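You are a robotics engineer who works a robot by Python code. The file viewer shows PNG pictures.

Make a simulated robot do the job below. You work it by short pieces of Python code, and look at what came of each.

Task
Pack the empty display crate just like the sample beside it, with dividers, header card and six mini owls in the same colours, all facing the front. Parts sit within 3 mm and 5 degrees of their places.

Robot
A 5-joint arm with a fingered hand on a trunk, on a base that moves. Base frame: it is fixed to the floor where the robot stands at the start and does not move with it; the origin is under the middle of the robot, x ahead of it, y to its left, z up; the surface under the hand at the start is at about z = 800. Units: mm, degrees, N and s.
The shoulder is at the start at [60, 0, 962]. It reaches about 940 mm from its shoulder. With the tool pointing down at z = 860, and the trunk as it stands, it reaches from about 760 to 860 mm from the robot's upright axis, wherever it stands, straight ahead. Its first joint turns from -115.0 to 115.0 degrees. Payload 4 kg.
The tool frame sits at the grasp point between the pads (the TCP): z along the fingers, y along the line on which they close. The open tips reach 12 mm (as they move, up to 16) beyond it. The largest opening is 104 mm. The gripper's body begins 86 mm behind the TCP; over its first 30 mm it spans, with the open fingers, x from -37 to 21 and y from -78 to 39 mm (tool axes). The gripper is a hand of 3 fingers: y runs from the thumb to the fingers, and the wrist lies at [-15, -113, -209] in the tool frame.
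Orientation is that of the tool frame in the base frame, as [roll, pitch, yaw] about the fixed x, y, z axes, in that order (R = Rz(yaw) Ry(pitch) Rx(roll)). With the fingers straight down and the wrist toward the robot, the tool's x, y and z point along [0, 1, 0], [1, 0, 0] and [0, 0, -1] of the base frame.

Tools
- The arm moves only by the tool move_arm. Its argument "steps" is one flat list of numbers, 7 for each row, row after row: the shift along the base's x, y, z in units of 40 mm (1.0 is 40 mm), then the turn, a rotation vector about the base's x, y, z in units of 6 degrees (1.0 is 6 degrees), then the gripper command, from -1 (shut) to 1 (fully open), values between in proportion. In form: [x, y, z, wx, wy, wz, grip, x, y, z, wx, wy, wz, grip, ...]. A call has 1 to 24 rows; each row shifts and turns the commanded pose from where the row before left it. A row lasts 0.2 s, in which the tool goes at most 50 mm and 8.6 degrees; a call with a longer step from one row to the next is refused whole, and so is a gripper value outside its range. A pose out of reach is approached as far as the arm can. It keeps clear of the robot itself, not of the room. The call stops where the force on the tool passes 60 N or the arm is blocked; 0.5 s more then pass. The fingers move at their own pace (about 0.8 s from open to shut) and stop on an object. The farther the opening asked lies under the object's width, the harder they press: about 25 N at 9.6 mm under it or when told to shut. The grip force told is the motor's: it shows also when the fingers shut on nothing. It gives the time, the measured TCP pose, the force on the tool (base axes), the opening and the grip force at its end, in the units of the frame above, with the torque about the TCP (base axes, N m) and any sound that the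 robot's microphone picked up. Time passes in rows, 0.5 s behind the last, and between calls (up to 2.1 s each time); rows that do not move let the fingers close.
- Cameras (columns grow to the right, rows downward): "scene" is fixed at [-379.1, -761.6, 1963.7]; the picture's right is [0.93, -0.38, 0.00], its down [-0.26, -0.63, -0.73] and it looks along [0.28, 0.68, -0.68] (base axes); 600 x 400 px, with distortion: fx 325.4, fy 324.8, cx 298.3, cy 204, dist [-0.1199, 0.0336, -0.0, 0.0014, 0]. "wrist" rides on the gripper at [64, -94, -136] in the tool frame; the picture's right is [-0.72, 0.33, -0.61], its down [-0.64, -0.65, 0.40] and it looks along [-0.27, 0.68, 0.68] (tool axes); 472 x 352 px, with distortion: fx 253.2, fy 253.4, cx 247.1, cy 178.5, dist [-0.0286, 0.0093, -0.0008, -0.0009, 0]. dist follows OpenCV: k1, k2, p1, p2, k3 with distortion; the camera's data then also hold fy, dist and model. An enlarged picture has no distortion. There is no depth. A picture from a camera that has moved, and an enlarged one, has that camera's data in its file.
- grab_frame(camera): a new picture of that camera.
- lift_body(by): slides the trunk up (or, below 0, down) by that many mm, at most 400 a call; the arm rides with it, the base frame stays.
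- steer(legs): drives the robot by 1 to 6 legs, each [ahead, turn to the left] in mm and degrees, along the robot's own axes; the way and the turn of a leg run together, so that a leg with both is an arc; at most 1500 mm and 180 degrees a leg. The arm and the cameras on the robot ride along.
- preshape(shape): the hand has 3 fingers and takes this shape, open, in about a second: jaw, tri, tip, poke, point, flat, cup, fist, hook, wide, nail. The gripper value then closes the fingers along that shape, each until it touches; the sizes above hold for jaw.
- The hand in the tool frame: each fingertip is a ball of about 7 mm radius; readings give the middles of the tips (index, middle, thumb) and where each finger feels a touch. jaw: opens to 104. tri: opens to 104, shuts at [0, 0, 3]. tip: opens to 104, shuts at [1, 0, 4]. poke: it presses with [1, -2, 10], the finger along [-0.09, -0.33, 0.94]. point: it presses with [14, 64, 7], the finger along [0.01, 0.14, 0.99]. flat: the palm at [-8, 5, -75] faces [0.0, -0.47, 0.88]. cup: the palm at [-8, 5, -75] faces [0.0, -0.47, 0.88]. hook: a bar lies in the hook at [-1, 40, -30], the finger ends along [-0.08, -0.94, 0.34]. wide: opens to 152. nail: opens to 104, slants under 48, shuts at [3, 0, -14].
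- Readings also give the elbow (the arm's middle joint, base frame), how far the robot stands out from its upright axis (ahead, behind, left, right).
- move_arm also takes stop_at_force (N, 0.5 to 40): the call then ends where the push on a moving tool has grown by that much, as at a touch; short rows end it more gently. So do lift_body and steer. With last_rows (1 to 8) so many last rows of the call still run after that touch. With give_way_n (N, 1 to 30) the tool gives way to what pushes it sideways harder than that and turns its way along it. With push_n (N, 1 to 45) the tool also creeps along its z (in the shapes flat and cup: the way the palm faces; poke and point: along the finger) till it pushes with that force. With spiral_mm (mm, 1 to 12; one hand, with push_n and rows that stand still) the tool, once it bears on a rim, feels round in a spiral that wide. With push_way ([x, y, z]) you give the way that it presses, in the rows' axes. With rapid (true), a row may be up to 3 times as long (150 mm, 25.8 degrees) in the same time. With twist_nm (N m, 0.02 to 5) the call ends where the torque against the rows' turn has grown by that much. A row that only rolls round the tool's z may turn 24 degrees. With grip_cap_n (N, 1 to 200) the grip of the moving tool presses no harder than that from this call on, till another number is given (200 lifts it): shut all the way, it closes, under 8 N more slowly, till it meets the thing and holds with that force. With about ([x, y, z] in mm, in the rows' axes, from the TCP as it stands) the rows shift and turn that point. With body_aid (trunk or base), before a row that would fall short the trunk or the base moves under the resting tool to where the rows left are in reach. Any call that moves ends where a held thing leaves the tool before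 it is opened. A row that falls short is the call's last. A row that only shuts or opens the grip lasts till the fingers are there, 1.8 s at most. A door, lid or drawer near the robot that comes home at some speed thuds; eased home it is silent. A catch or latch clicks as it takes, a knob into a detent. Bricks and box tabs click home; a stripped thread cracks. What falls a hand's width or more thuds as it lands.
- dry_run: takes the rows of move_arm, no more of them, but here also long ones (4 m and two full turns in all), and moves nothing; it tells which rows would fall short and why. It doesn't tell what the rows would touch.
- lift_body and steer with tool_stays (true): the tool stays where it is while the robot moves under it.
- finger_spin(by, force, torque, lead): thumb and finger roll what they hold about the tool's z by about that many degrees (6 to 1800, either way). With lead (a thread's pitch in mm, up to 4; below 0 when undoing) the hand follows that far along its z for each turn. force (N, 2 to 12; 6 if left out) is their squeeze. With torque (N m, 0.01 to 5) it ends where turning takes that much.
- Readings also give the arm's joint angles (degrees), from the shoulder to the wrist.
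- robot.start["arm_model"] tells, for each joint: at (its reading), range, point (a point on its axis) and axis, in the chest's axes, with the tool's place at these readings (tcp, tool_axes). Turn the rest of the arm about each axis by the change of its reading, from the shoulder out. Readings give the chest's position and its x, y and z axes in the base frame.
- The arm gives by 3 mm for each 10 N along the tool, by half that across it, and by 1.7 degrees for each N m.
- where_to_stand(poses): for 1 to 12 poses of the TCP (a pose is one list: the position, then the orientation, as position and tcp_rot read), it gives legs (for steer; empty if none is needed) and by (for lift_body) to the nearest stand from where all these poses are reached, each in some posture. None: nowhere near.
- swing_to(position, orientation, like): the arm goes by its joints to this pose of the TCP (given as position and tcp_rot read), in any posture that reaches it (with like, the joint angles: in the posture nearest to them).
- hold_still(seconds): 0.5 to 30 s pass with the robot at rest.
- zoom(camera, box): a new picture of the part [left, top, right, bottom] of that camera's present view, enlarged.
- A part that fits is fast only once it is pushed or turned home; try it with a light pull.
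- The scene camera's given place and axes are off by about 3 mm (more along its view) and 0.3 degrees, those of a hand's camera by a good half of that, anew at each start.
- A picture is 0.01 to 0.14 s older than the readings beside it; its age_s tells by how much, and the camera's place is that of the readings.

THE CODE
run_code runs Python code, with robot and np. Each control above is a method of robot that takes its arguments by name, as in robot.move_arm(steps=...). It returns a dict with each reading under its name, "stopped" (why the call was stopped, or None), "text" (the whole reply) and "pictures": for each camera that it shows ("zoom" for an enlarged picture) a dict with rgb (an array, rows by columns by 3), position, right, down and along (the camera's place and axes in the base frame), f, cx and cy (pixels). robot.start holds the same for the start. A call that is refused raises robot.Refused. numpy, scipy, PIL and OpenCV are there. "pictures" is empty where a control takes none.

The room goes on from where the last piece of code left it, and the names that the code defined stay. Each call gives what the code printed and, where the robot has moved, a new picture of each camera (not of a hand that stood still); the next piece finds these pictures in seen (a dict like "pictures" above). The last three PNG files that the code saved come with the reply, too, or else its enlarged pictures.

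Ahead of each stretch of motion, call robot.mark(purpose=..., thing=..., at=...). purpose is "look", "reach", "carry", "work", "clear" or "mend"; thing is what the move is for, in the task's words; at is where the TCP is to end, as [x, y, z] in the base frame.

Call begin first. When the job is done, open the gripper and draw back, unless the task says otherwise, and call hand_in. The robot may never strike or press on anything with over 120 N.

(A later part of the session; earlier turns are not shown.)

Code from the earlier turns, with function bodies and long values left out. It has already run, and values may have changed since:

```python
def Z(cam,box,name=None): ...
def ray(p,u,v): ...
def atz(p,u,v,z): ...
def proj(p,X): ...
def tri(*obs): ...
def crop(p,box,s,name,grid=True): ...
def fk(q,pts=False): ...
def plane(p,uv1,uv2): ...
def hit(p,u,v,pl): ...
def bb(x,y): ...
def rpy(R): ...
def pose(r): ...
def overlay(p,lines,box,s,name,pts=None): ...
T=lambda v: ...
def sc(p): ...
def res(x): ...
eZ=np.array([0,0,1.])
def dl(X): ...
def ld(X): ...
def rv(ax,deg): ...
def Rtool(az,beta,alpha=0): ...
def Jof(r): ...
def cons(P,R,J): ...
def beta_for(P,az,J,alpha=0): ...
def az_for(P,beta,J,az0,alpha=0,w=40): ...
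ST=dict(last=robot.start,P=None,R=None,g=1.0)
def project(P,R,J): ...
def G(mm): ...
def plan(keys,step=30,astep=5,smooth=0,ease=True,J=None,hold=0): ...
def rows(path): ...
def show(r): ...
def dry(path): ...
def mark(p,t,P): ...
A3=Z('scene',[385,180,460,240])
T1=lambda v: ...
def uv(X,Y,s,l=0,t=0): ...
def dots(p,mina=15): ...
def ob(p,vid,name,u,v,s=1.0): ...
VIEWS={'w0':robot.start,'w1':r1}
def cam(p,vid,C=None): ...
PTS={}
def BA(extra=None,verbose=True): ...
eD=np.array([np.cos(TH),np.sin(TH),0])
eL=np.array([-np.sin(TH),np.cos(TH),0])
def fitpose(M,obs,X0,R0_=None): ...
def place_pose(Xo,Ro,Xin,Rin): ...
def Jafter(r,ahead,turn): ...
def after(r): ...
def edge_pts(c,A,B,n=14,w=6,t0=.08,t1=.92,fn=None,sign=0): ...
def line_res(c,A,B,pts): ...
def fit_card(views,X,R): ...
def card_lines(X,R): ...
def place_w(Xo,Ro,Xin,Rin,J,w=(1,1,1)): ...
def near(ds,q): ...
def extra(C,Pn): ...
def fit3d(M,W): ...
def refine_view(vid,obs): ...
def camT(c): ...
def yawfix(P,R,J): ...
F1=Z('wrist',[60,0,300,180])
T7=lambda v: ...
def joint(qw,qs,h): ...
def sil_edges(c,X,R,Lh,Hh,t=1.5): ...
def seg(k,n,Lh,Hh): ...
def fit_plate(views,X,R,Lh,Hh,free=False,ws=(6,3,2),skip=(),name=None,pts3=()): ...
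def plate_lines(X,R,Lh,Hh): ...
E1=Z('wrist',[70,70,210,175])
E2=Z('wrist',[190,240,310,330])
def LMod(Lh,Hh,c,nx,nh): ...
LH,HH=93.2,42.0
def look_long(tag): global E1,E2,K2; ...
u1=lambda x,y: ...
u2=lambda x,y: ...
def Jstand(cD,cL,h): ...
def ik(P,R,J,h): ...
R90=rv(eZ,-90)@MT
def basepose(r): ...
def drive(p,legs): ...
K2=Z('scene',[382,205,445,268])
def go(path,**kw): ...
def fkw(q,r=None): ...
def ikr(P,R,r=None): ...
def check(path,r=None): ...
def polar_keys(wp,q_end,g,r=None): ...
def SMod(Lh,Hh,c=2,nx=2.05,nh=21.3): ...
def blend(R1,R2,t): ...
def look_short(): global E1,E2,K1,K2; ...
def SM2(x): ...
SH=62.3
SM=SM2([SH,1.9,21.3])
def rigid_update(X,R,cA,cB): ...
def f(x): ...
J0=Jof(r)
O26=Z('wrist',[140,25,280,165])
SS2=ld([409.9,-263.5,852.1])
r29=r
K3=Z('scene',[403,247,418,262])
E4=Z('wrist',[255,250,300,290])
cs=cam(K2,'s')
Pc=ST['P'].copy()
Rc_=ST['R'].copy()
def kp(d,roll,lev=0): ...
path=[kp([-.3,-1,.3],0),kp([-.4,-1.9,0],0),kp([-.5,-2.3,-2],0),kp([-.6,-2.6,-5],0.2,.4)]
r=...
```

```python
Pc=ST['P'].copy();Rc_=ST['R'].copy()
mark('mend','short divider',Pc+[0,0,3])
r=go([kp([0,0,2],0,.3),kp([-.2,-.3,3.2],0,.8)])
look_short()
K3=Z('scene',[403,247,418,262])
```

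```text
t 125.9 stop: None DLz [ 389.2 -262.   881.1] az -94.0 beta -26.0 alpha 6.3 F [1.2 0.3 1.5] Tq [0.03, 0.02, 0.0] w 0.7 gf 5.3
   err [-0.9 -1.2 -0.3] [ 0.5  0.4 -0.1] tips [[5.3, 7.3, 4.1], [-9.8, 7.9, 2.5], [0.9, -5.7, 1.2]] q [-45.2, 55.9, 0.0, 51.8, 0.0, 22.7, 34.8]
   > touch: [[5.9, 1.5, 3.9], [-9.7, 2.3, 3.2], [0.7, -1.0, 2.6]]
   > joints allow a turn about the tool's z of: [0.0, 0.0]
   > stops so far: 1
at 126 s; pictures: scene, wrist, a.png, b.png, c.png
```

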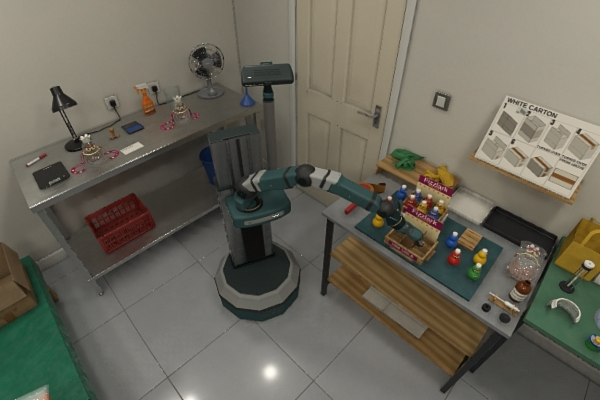

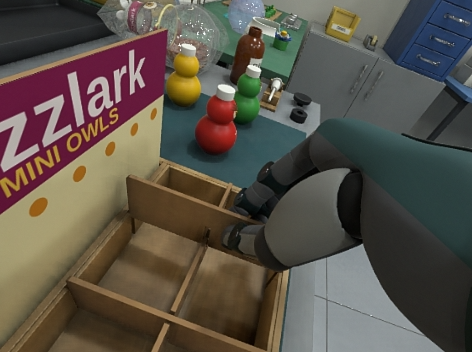

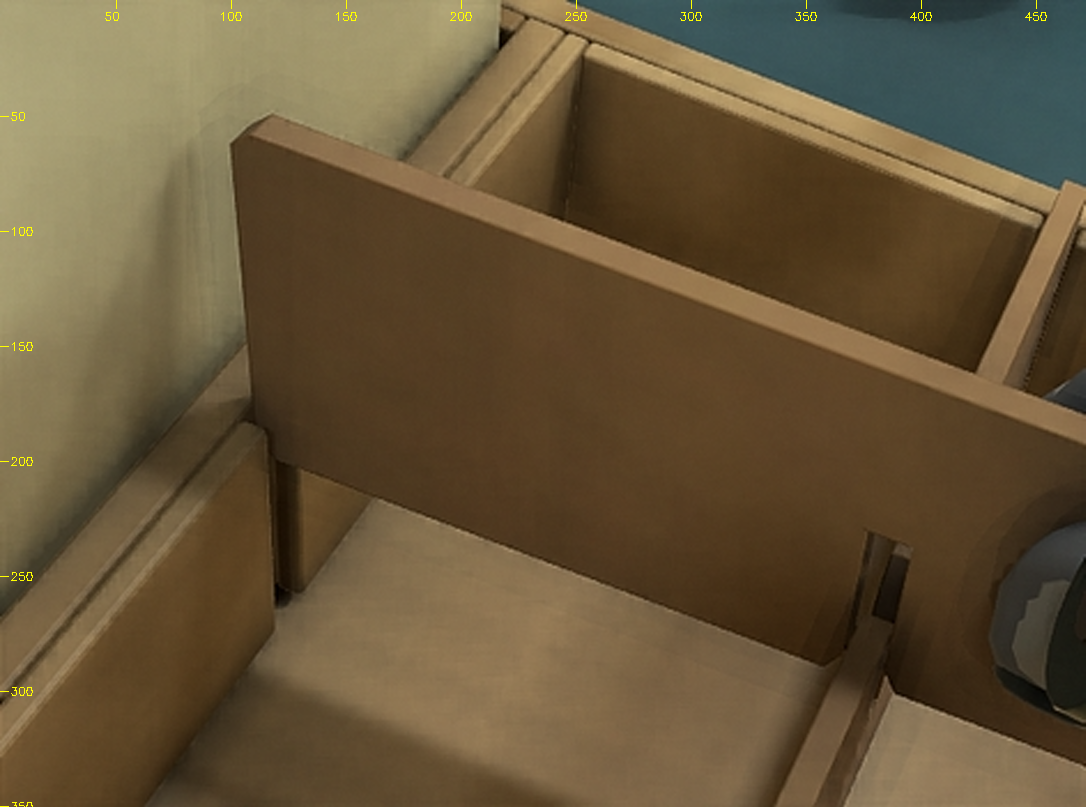

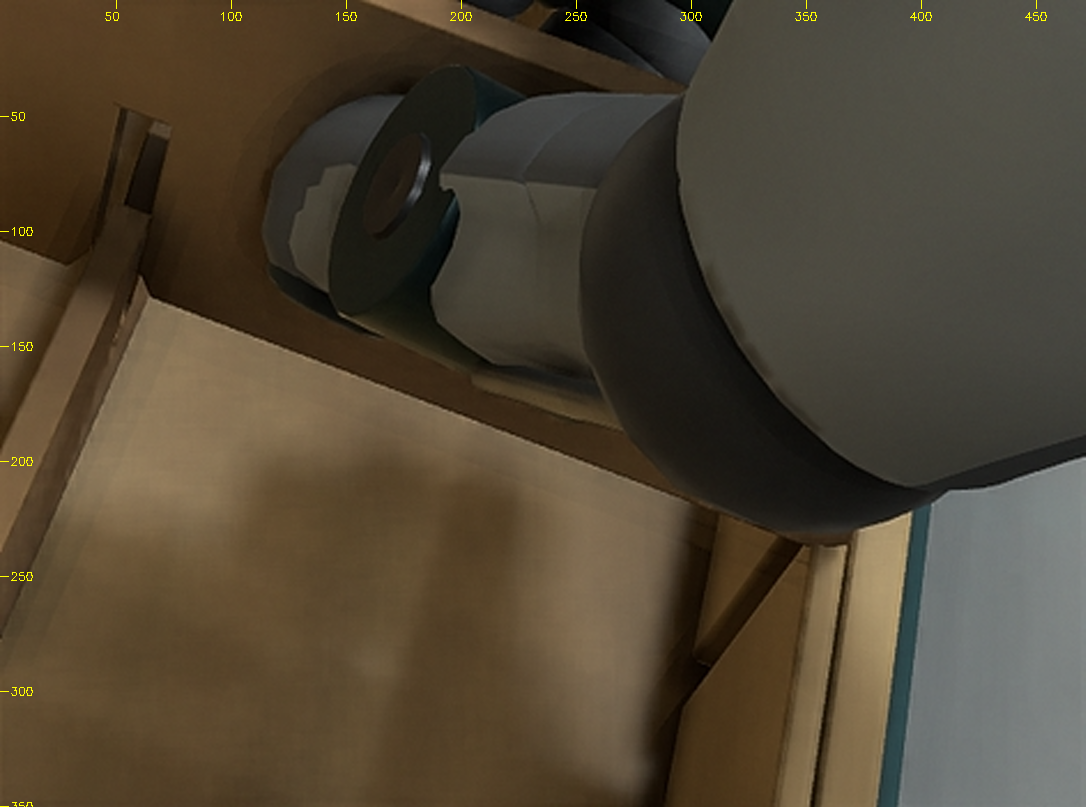

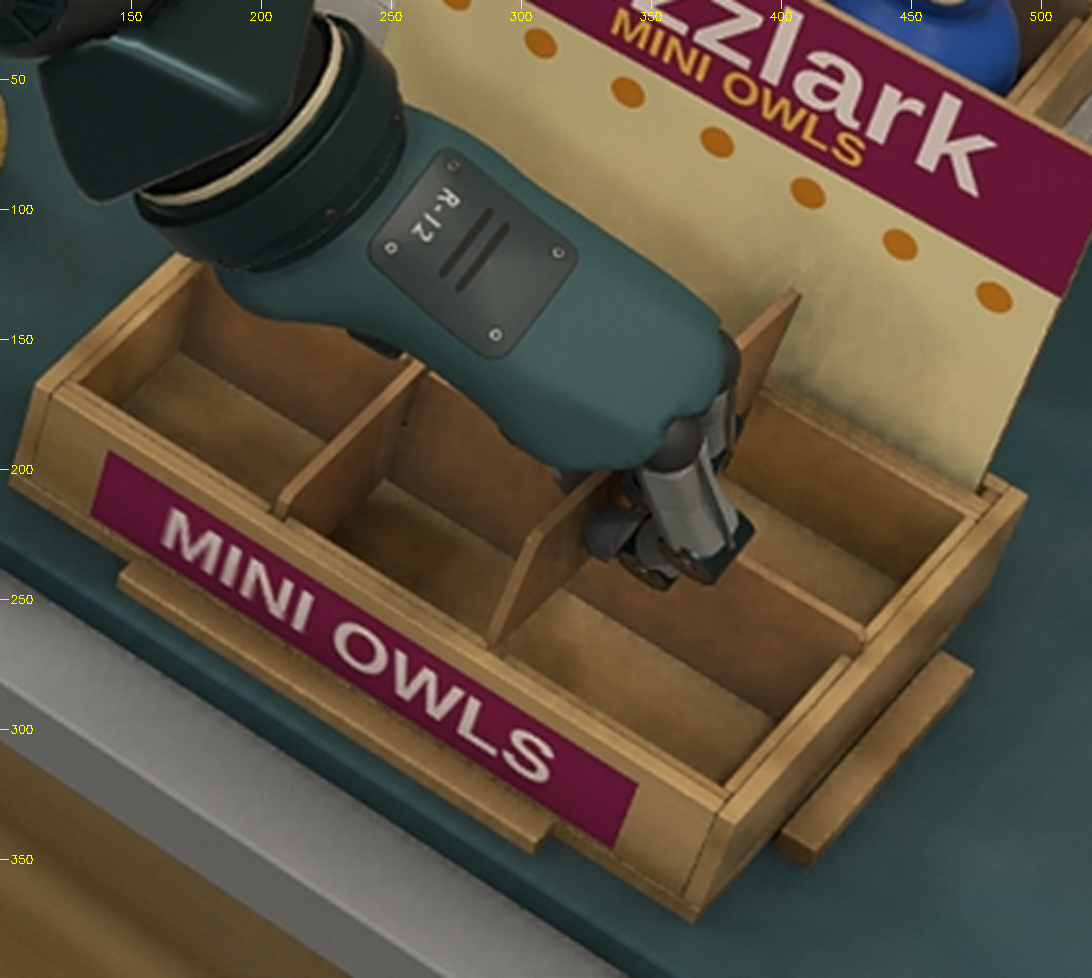

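```python
Pc=ST['P'].copy();Rc_=ST['R'].copy()
r=go([kp([.6,.2,1.3],0,-.7),kp([1.0,.3,2.6],0,-1.5)])
look_short()
```

```text
t 126.7 stop: None DLz [ 388.3 -261.6  882.7] az -92.8 beta -24.6 alpha 6.4 F [-0.   0.7  0. ] Tq [0.0, -0.04, -0.02] w 0.7 gf 5.2
   err [-2.9 -1.1 -1.3] [ 0.5  0.3 -0.3] tips [[5.3, 7.3, 4.1], [-9.8, 7.9, 2.5], [-0.4, -5.9, 2.5]] q [-45.3, 56.2, 0.0, 50.6, 0.0, 24.1, 33.2]
   > touch: [[6.6, 1.9, 3.3], [-10.1, 1.0, 2.7], [0.6, -1.3, 3.3]]
   > joints allow a turn about the tool's z of: [0.0, 0.0]
   > stops so far: 1
at 127 s; pictures: scene, wrist, a.png, b.png, c.png
```

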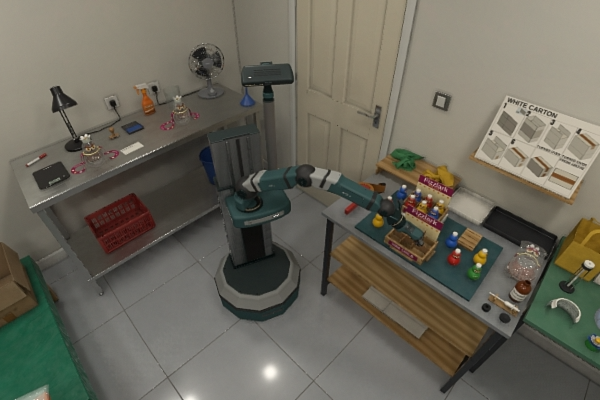

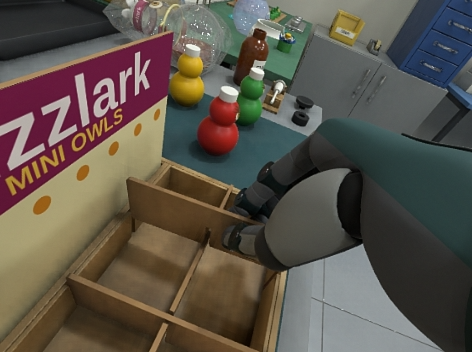

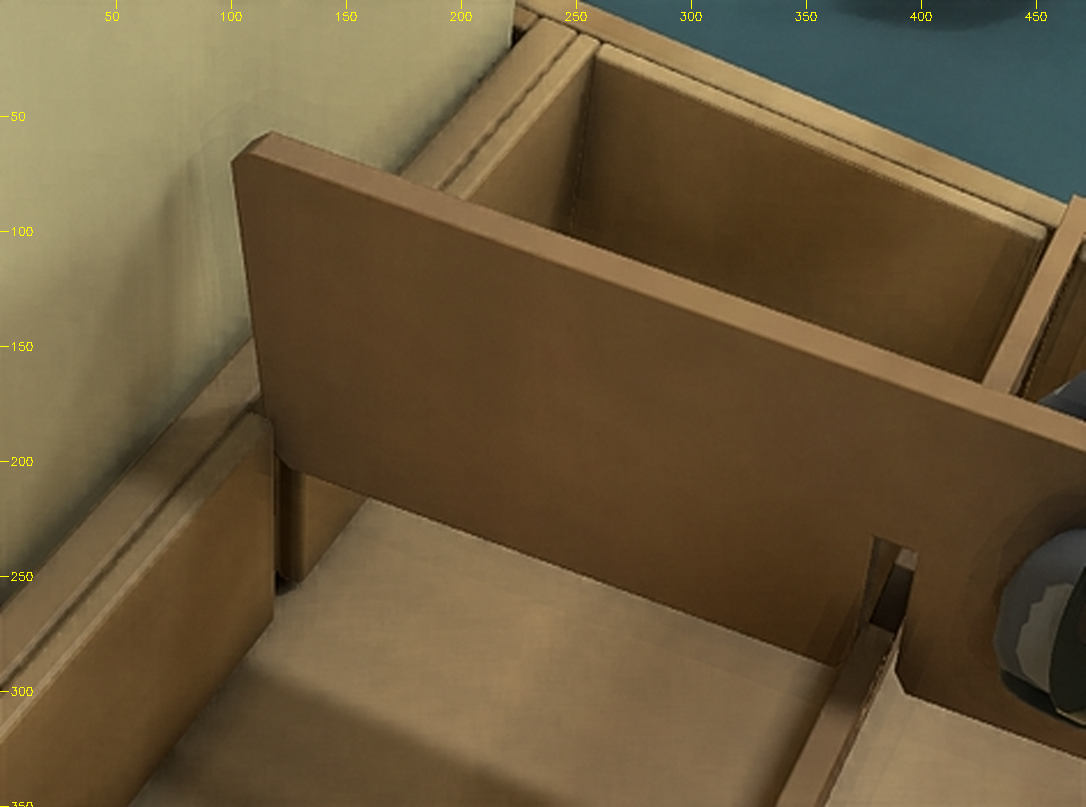

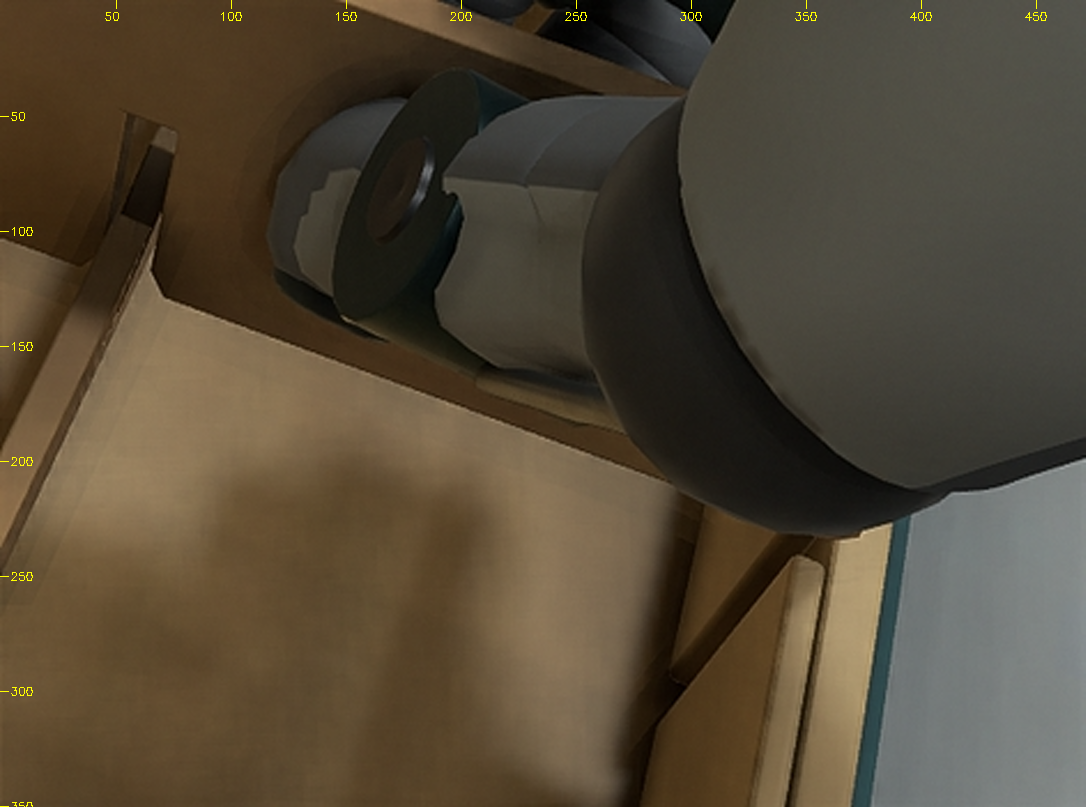

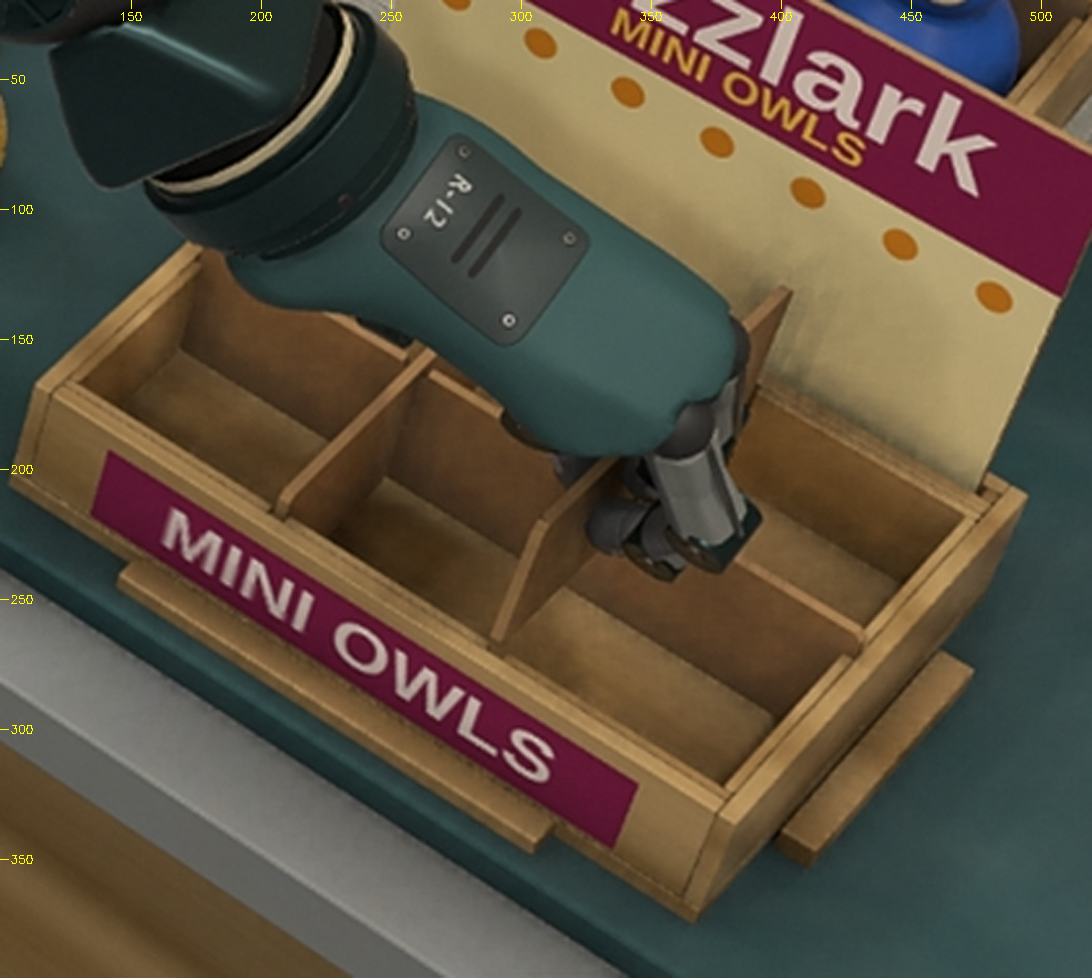

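```python
r30=r;VIEWS['w30']=r30
refine_view('w30',[(E1,PTS['k'+n],*uv(*q,2.3),2) for n,q in dict(s2a=(271,425),s2aF=(274,618),s2bF=(302,579),iBR=(596,55)).items()]+[(E2,PTS['k'+n],*uv(*q,2.3),2) for n,q in dict(f2a=(794,555),f2bF=(670,673)).items()])
cw1=cam(E1,'w30');cw2=cam(E2,'w30');cs=cam(K2,'s')
ow=[(cw1,n,*uv(*q,2.3),1) for n,q in dict(TL=(250,158),TLb=(272,131),TLe=(231,162),BL=(292,470),na=(874,535),nb=(919,551)).items()]+[(cw2,n,*uv(*q,2.3),3) for n,q in dict(BR=(826,539),BRe=(861,536)).items()]
os_=[(cs,n,*uv(q[0]+3.5,q[1]-2.5,2.6,100,20),1.2) for n,q in dict(BRe=(491,636),BRb=(501,644),TRe=(536,522),TLb=(792,291)).items()]
Xs,Rs=fitpose(SM,ow+os_,SS2,R90);print([dl(Rs@[0,a_,0]+Xs) for a_ in(SH,-SH)])
X2,R2=fit_plate([cw1,cw2],Xs,Rs,SH,HH,ws=(3,2),skip=[(0,'right'),(1,'right'),(1,'left'),(1,'top')],pts3=[(c_,SM[n],(u,v),s) for c_,n,u,v,s in ow+os_]);print([dl(R2@[0,a_,0]+X2) for a_ in(SH,-SH)])
```

```text
w30 [ 2.  -1.   1.1  1.6  1.6  0.2] rms 0.8
rms 0.69 pos [ 408.4 -263.   851. ] rot about D,L,z [-0.16, 4.99, -0.02]
[array([ 470.4, -263. ,  845.6]), array([ 346.3, -263. ,  856.5])]
med 0.13 pos [ 408.6 -262.8  850.9] rot [-3.71, 3.57, -90.06] size 124.6 42.0
[array([ 470.7, -262.9,  845.9]), array([ 346.5, -262.7,  856. ])]
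at 127 s; pictures: none, as the robot has not moved
```

```python
Pc=ST['P'].copy();Rc_=ST['R'].copy()
mark('work','short divider',Pc+ld([0,0,-32]))
r=go([kp([1.2,-.6,-.5],0),kp([1.3,-.6,-3],0),kp([1.3,-.6,-5.5],0),kp([1.2,-.7,-8],0)],stop_at_force=3)
look_short()
```

```text
t 128.6 stop: None DLz [ 390.7 -261.7  876. ] az -92.7 beta -24.7 alpha 6.4 F [-1.6  0.   0.4] Tq [0.0, 0.01, -0.02] w 0.8 gf 4.8
   err [-1.7 -0.5 -0. ] [ 0.5  0.2 -0.2] tips [[5.3, 7.3, 4.1], [-9.8, 7.9, 2.5], [-0.4, -5.9, 2.5]] q [-45.4, 56.9, 0.0, 50.5, 0.0, 23.4, 33.3]
   > touch: [[5.9, 2.0, 4.1], [-9.6, 2.6, 2.6], [-0.2, -0.7, 3.3]]
   > joints allow a turn about the tool's z of: [0.0, 0.0]
   > stops so far: 1
at 129 s; pictures: scene, wrist, a.png, b.png, c.png
```

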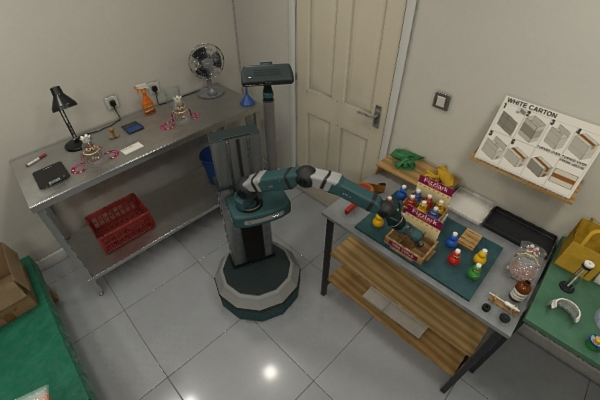

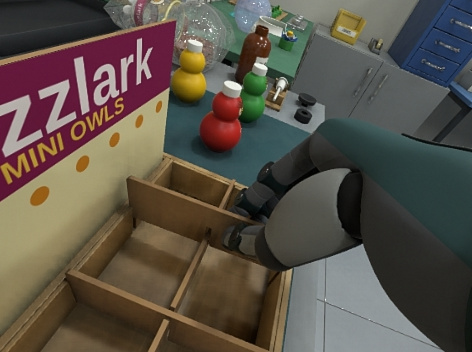

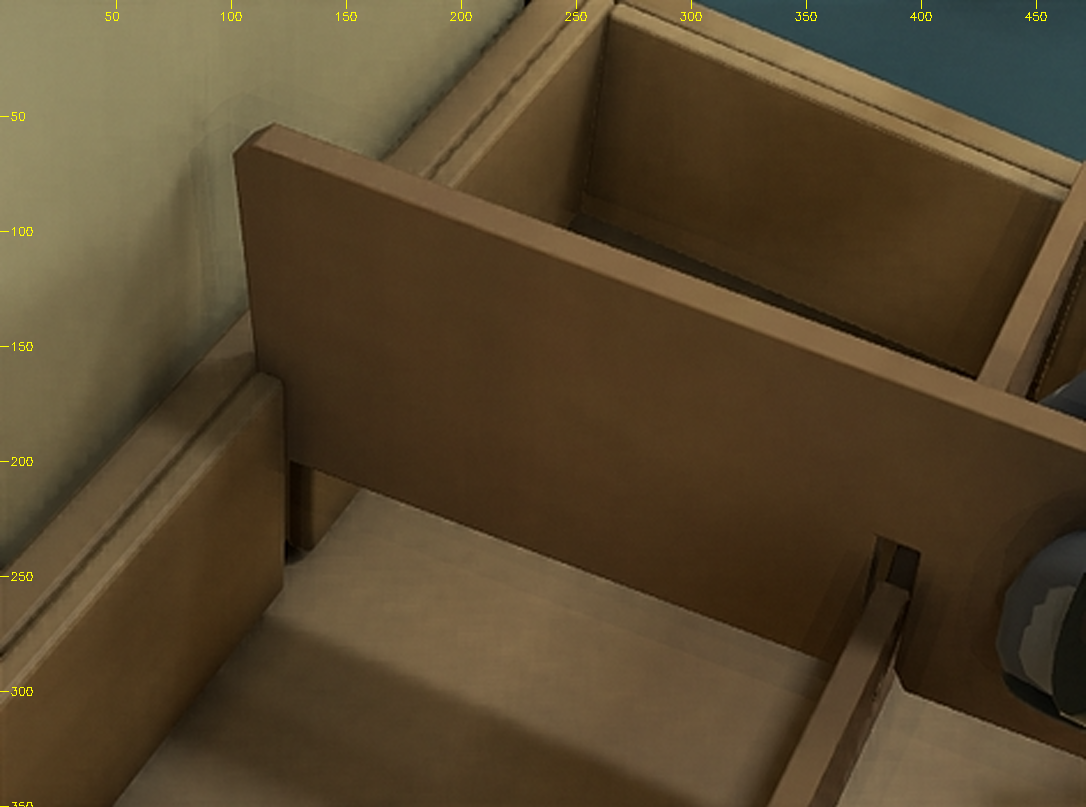

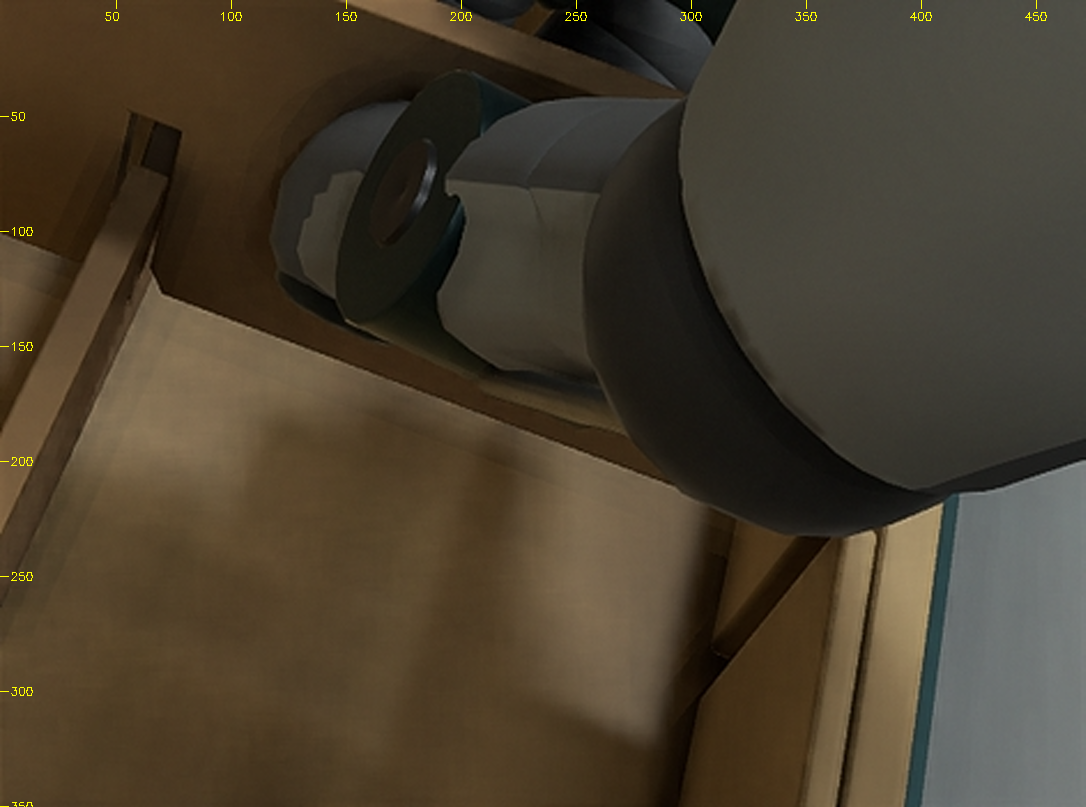

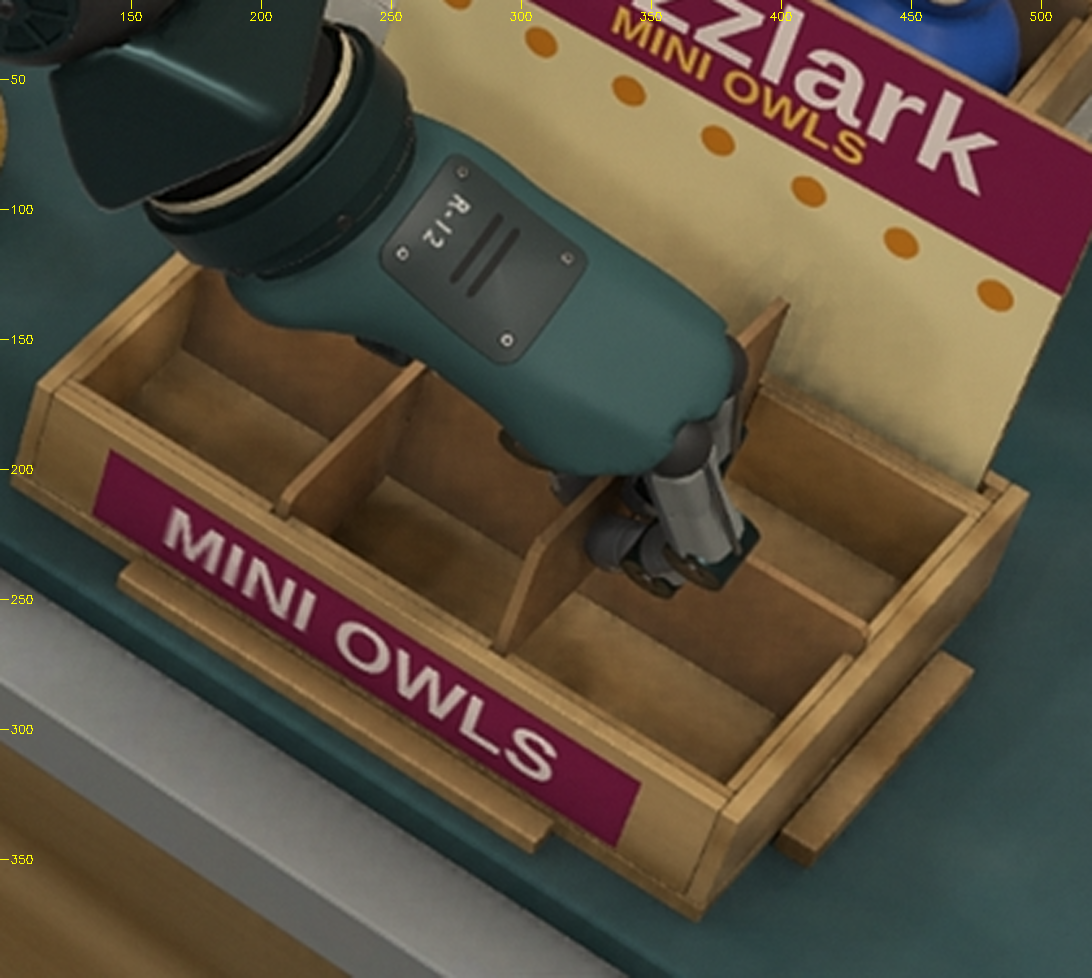

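```python
Pc=ST['P'].copy();Rc_=ST['R'].copy()
r=go(plan([kp([-1.2,-.4,-5],.3,2),kp([-1.9,-.9,-13],1,3.4),kp([-2.1,-1.3,-30],1.5,3.8)],step=3,astep=1.2,ease=False),stop_at_force=5)
look_short()
```

```text
t 131.7 stop: stopped in row 11: the force on the tool changed by as much as was asked; the commanded pose now lies on the row's line, as far along as the tool got DLz [ 387.7 -262.9  849.5] az -96.9 beta -28.6 alpha 4.8 F [-0.2  1.1  2.5] Tq [0.04, -0.03, -0.01] w 1.2 gf 5.0
   err [-2.6 -0.3  3.5] [ 0.3 -0.  -0.3] tips [[5.3, 7.3, 4.1], [-9.8, 7.9, 2.5], [-0.2, -7.3, 2.6]] q [-45.1, 57.8, 0.0, 53.8, 0.0, 18.8, 38.7]
   > touch: [[5.7, 2.3, 4.1], [-10.0, 3.1, 3.3], [1.3, -1.3, 3.1]]
   > joints allow a turn about the tool's z of: [0.0, 0.0]
   > stops so far: 1
   > stopped in row 11: the force on the tool changed by as much as was asked; the commanded pose now lies on the row's line, as far along as the tool got
at 132 s; pictures: scene, wrist, a.png, b.png, c.png
```

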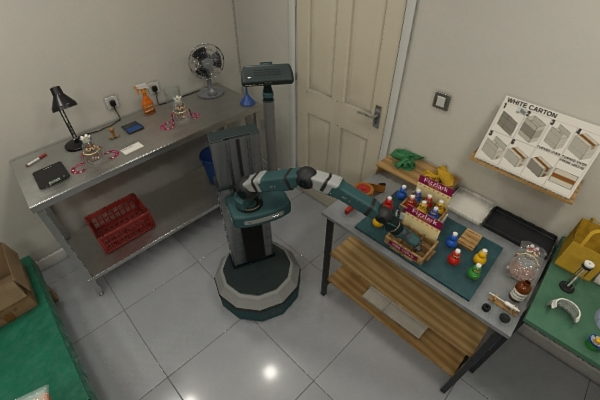

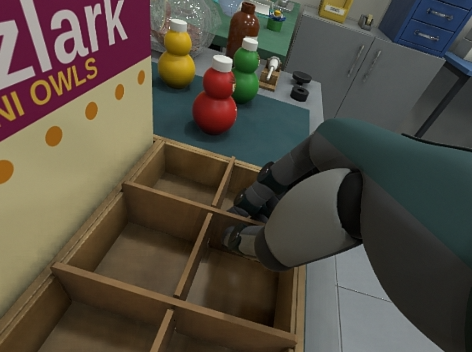

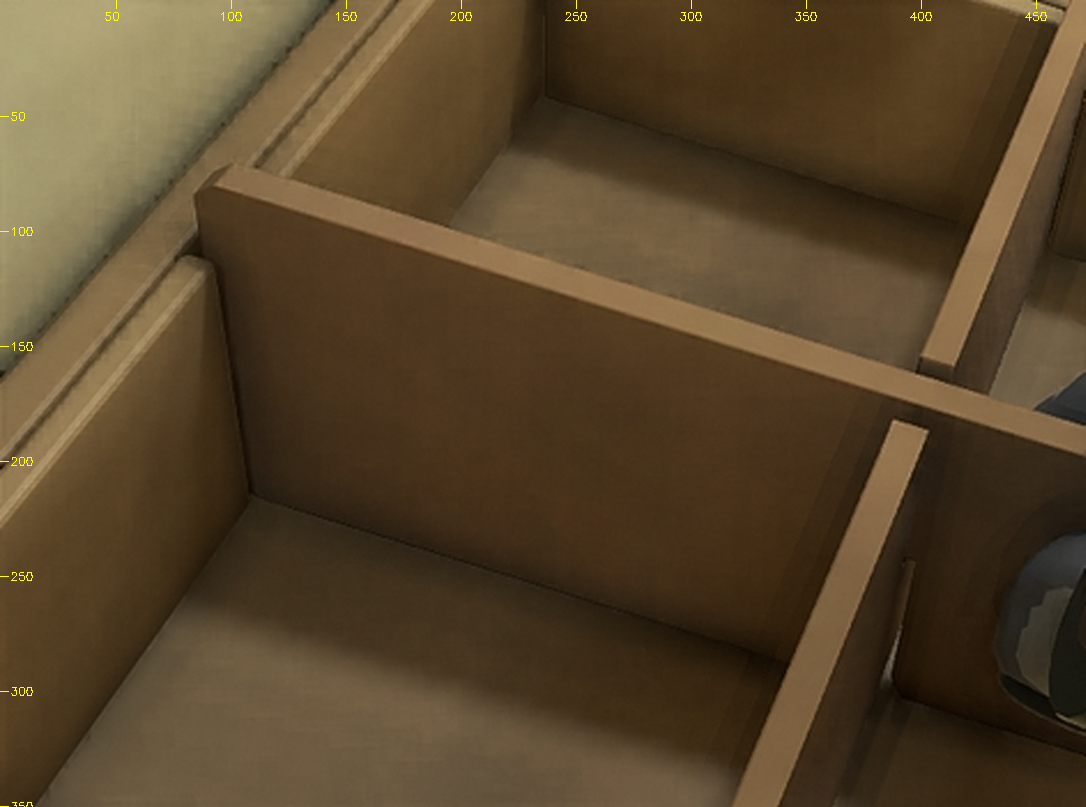

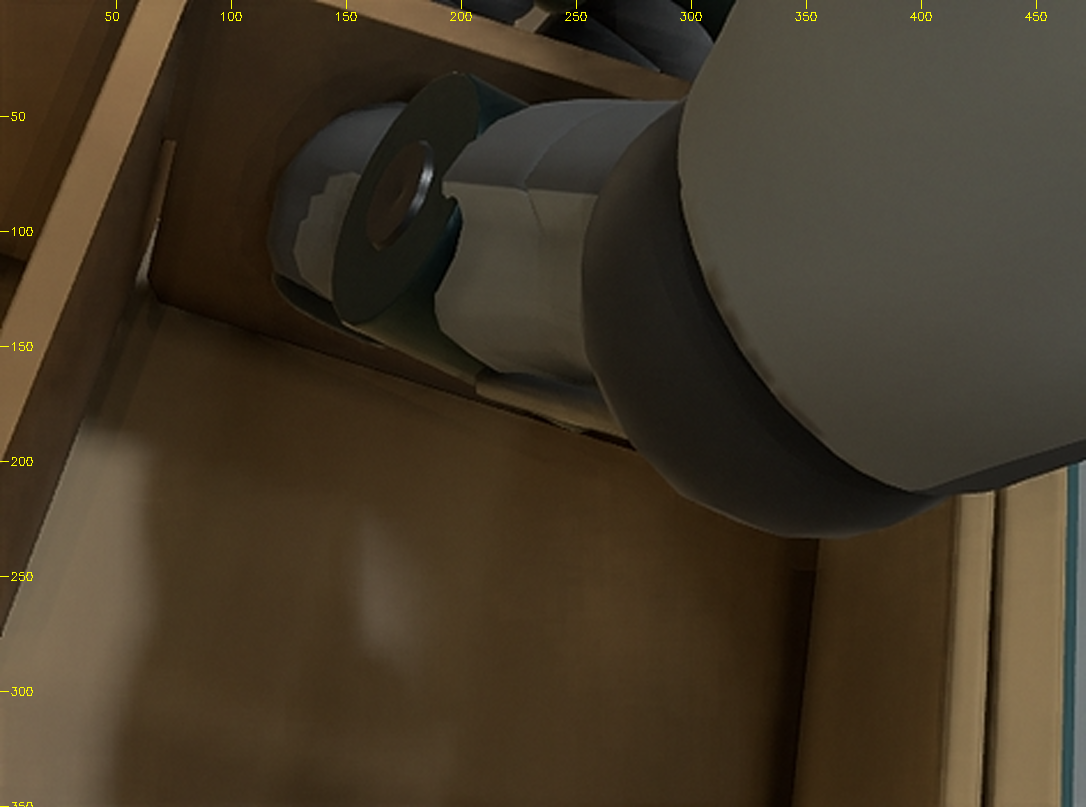

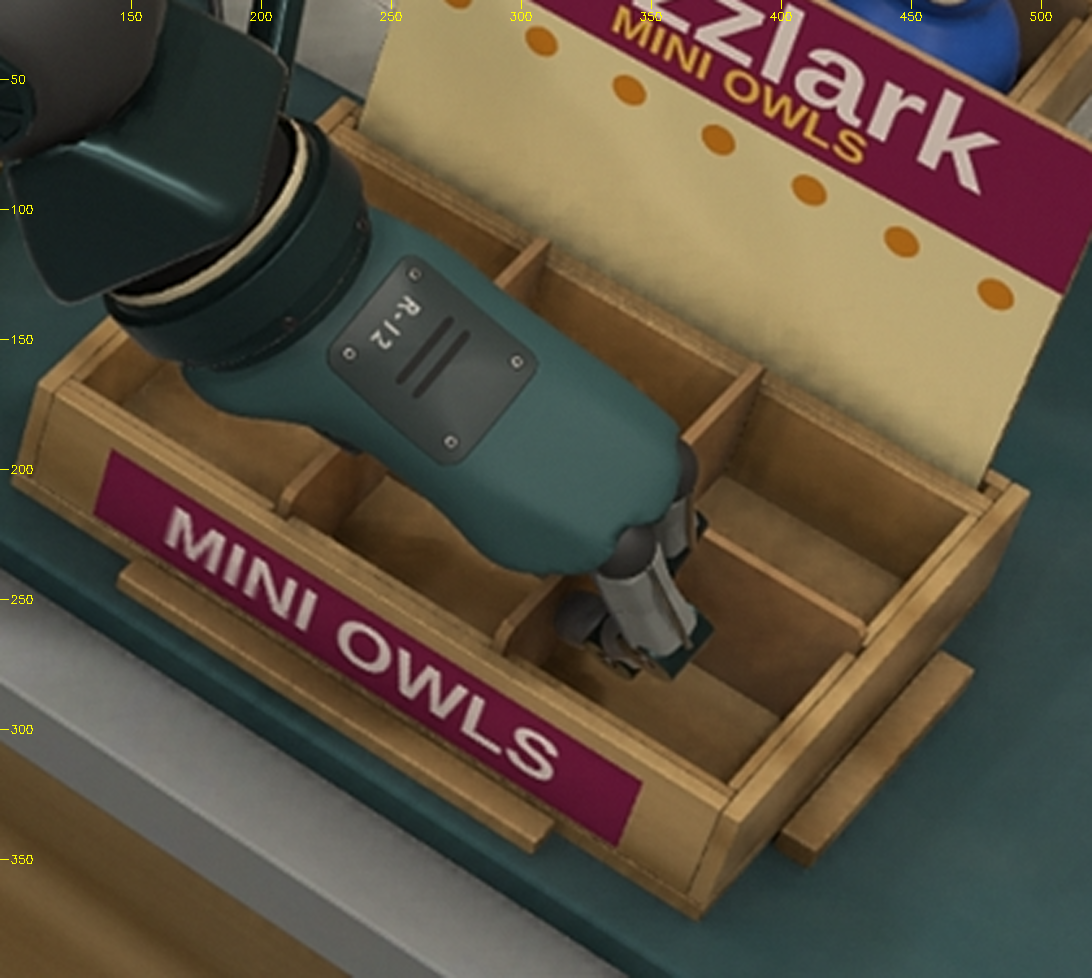

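```python
r31=r
cF=cam(F1,'w7');c3=cam(A3,'s')
def t2(qw,qs):
    X,e=tri((cF,*uv(*qw,2.3)),(c3,*uv(*qs,2.2,50)));return X,e
F={}
for n,qw,qs in (('capFL',(622,124),(396,238)),('eL',(456,186),(343,302)),('eR',(512,267),(375,321)),('beak',(462,242),(352,326)),('capFM',(817,450),(564,320)),('eL2',(675,505),(508,386)),('eR2',(714,563),(543,405)),('capFR',(957,690),(739,406)),('eL3',(833,737),(681,473)),('eR3',(865,781),(717,493)),('capBM',(900,315),(648,231)),('capBR',(1010,534),(821,313)),('oFL',(130,124),(216,354)),('iFL',(197,163),(243,352)),('d1f',(486,464),(403,428)),('d1b',(722,218),(570,246)),('botFL',(15,234),(190,433))):
    X,e=t2(qw,qs);F[n]=X;print(n,dl(X),e)
for k,(a_,b_) in dict(capFL=('eL','eR'),capFM=('eL2','eR2'),capFR=('eL3','eR3')).items():
    for e_ in (a_,b_):
        d=dl(F[e_]-F[k]);print(k,e_,'r',np.hypot(d[0],d[1]).round(1),'az',(np.degrees(np.arctan2(d[1],d[0]))%360).round(1),'dz',d[2].round(1))
def sphere_fit(c,X,rad,w=5,n=60,mask=None):
    "silhouette points of a sphere"
    o=np.array(c['position']);d=X-o;Ld=np.linalg.norm(d);d/=Ld;e1=np.cross(d,eZ);e1/=np.linalg.norm(e1);e2=np.cross(e1,d)
    t=np.linspace(0,2*np.pi,n,endpoint=False);rr=rad*np.sqrt(1-(rad/Ld)**2);cc=X-d*rad**2/Ld
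    return cc+rr*(np.cos(t)[:,None]*e1+np.sin(t)[:,None]*e2)
def circ(X,rad,n=40,R=np.eye(3)):
    t=np.linspace(0,2*np.pi,n);return X+rad*np.stack([np.cos(t),np.sin(t),0*t],1)@R.T
c=cam(O26,'w26')
def owl_lines(c,top,P=(9.8,11,16.3,26,24.5,63.5),R=np.eye(3)):
    rc,hc,rh,zh,rb,zb=P;up=R@eZ;cl=lambda A:np.vstack([A,A[:1]])
    return [circ(top,rc,R=R),circ(top-hc*up,rc,R=R),(cl(sphere_fit(c,top-zh*up,rh)),(0,255,255)),(cl(sphere_fit(c,top-zb*up,rb)),(0,255,255))]
for n in ('capB','capR','capY','capG'): print(n,dl(PTS[n]))
overlay(c,owl_lines(c,PTS['capR'])+owl_lines(c,PTS['capY']),[100,10,380,340],3.2,'a.png')
overlay(cF,owl_lines(cF,F['capFL'])+owl_lines(cF,F['capFM']),[80,0,400,290],3.2,'b.png')
```

```text
capFL [ 577.6 -116.2  939. ] [0.14, 0.14]
eL [ 564.  -110.4  914.3] [0.17, 0.17]
eR [ 559.9 -124.4  917.6] [0.19, 0.19]
beak [ 559.6 -117.5  911.5] [0.52, 0.52]
capFM [ 578.8 -177.9  940.5] [0.24, 0.24]
eL2 [ 563.8 -172.6  916.4] [0.02, 0.02]
eR2 [ 562.9 -185.8  917.2] [0.1, 0.1]
capFR [ 580.9 -239.4  940.7] [0.21, 0.21]
eL3 [ 566.2 -234.1  916.3] [0.06, 0.06]
eR3 [ 565.3 -247.2  917.4] [0.35, 0.35]
capBM [ 638.8 -175.6  941.3] [0.21, 0.21]
capBR [ 642.3 -236.6  940.8] [0.39, 0.39]
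oFL [542.6 -80.9 884.9] [0.1, 0.1]
iFL [542.7 -89.9 891.5] [0.25, 0.25]
d1f [ 551.3 -148.6  891.6] [2.1, 2.1]
d1b [ 667.8 -143.3  896.8] [0.55, 0.55]
botFL [539.8 -80.9 848.8] [0.05, 0.05]
capFL eL r 14.8 az 157.1 dz -24.7
capFL eR r 19.5 az 205.0 dz -21.4
capFM eL2 r 15.9 az 160.3 dz -24.1
capFM eR2 r 17.7 az 206.4 dz -23.3
capFR eL3 r 15.6 az 160.2 dz -24.4
capFR eR3 r 17.5 az 206.5 dz -23.3
capB [ 540.4 -372.4  898.3]
capR [ 455.  -427.6  898.3]
capY [ 539.8 -514.4  898.3]
capG [ 444.  -527.2  898.3]
at 132 s; pictures: a.png, b.png
```

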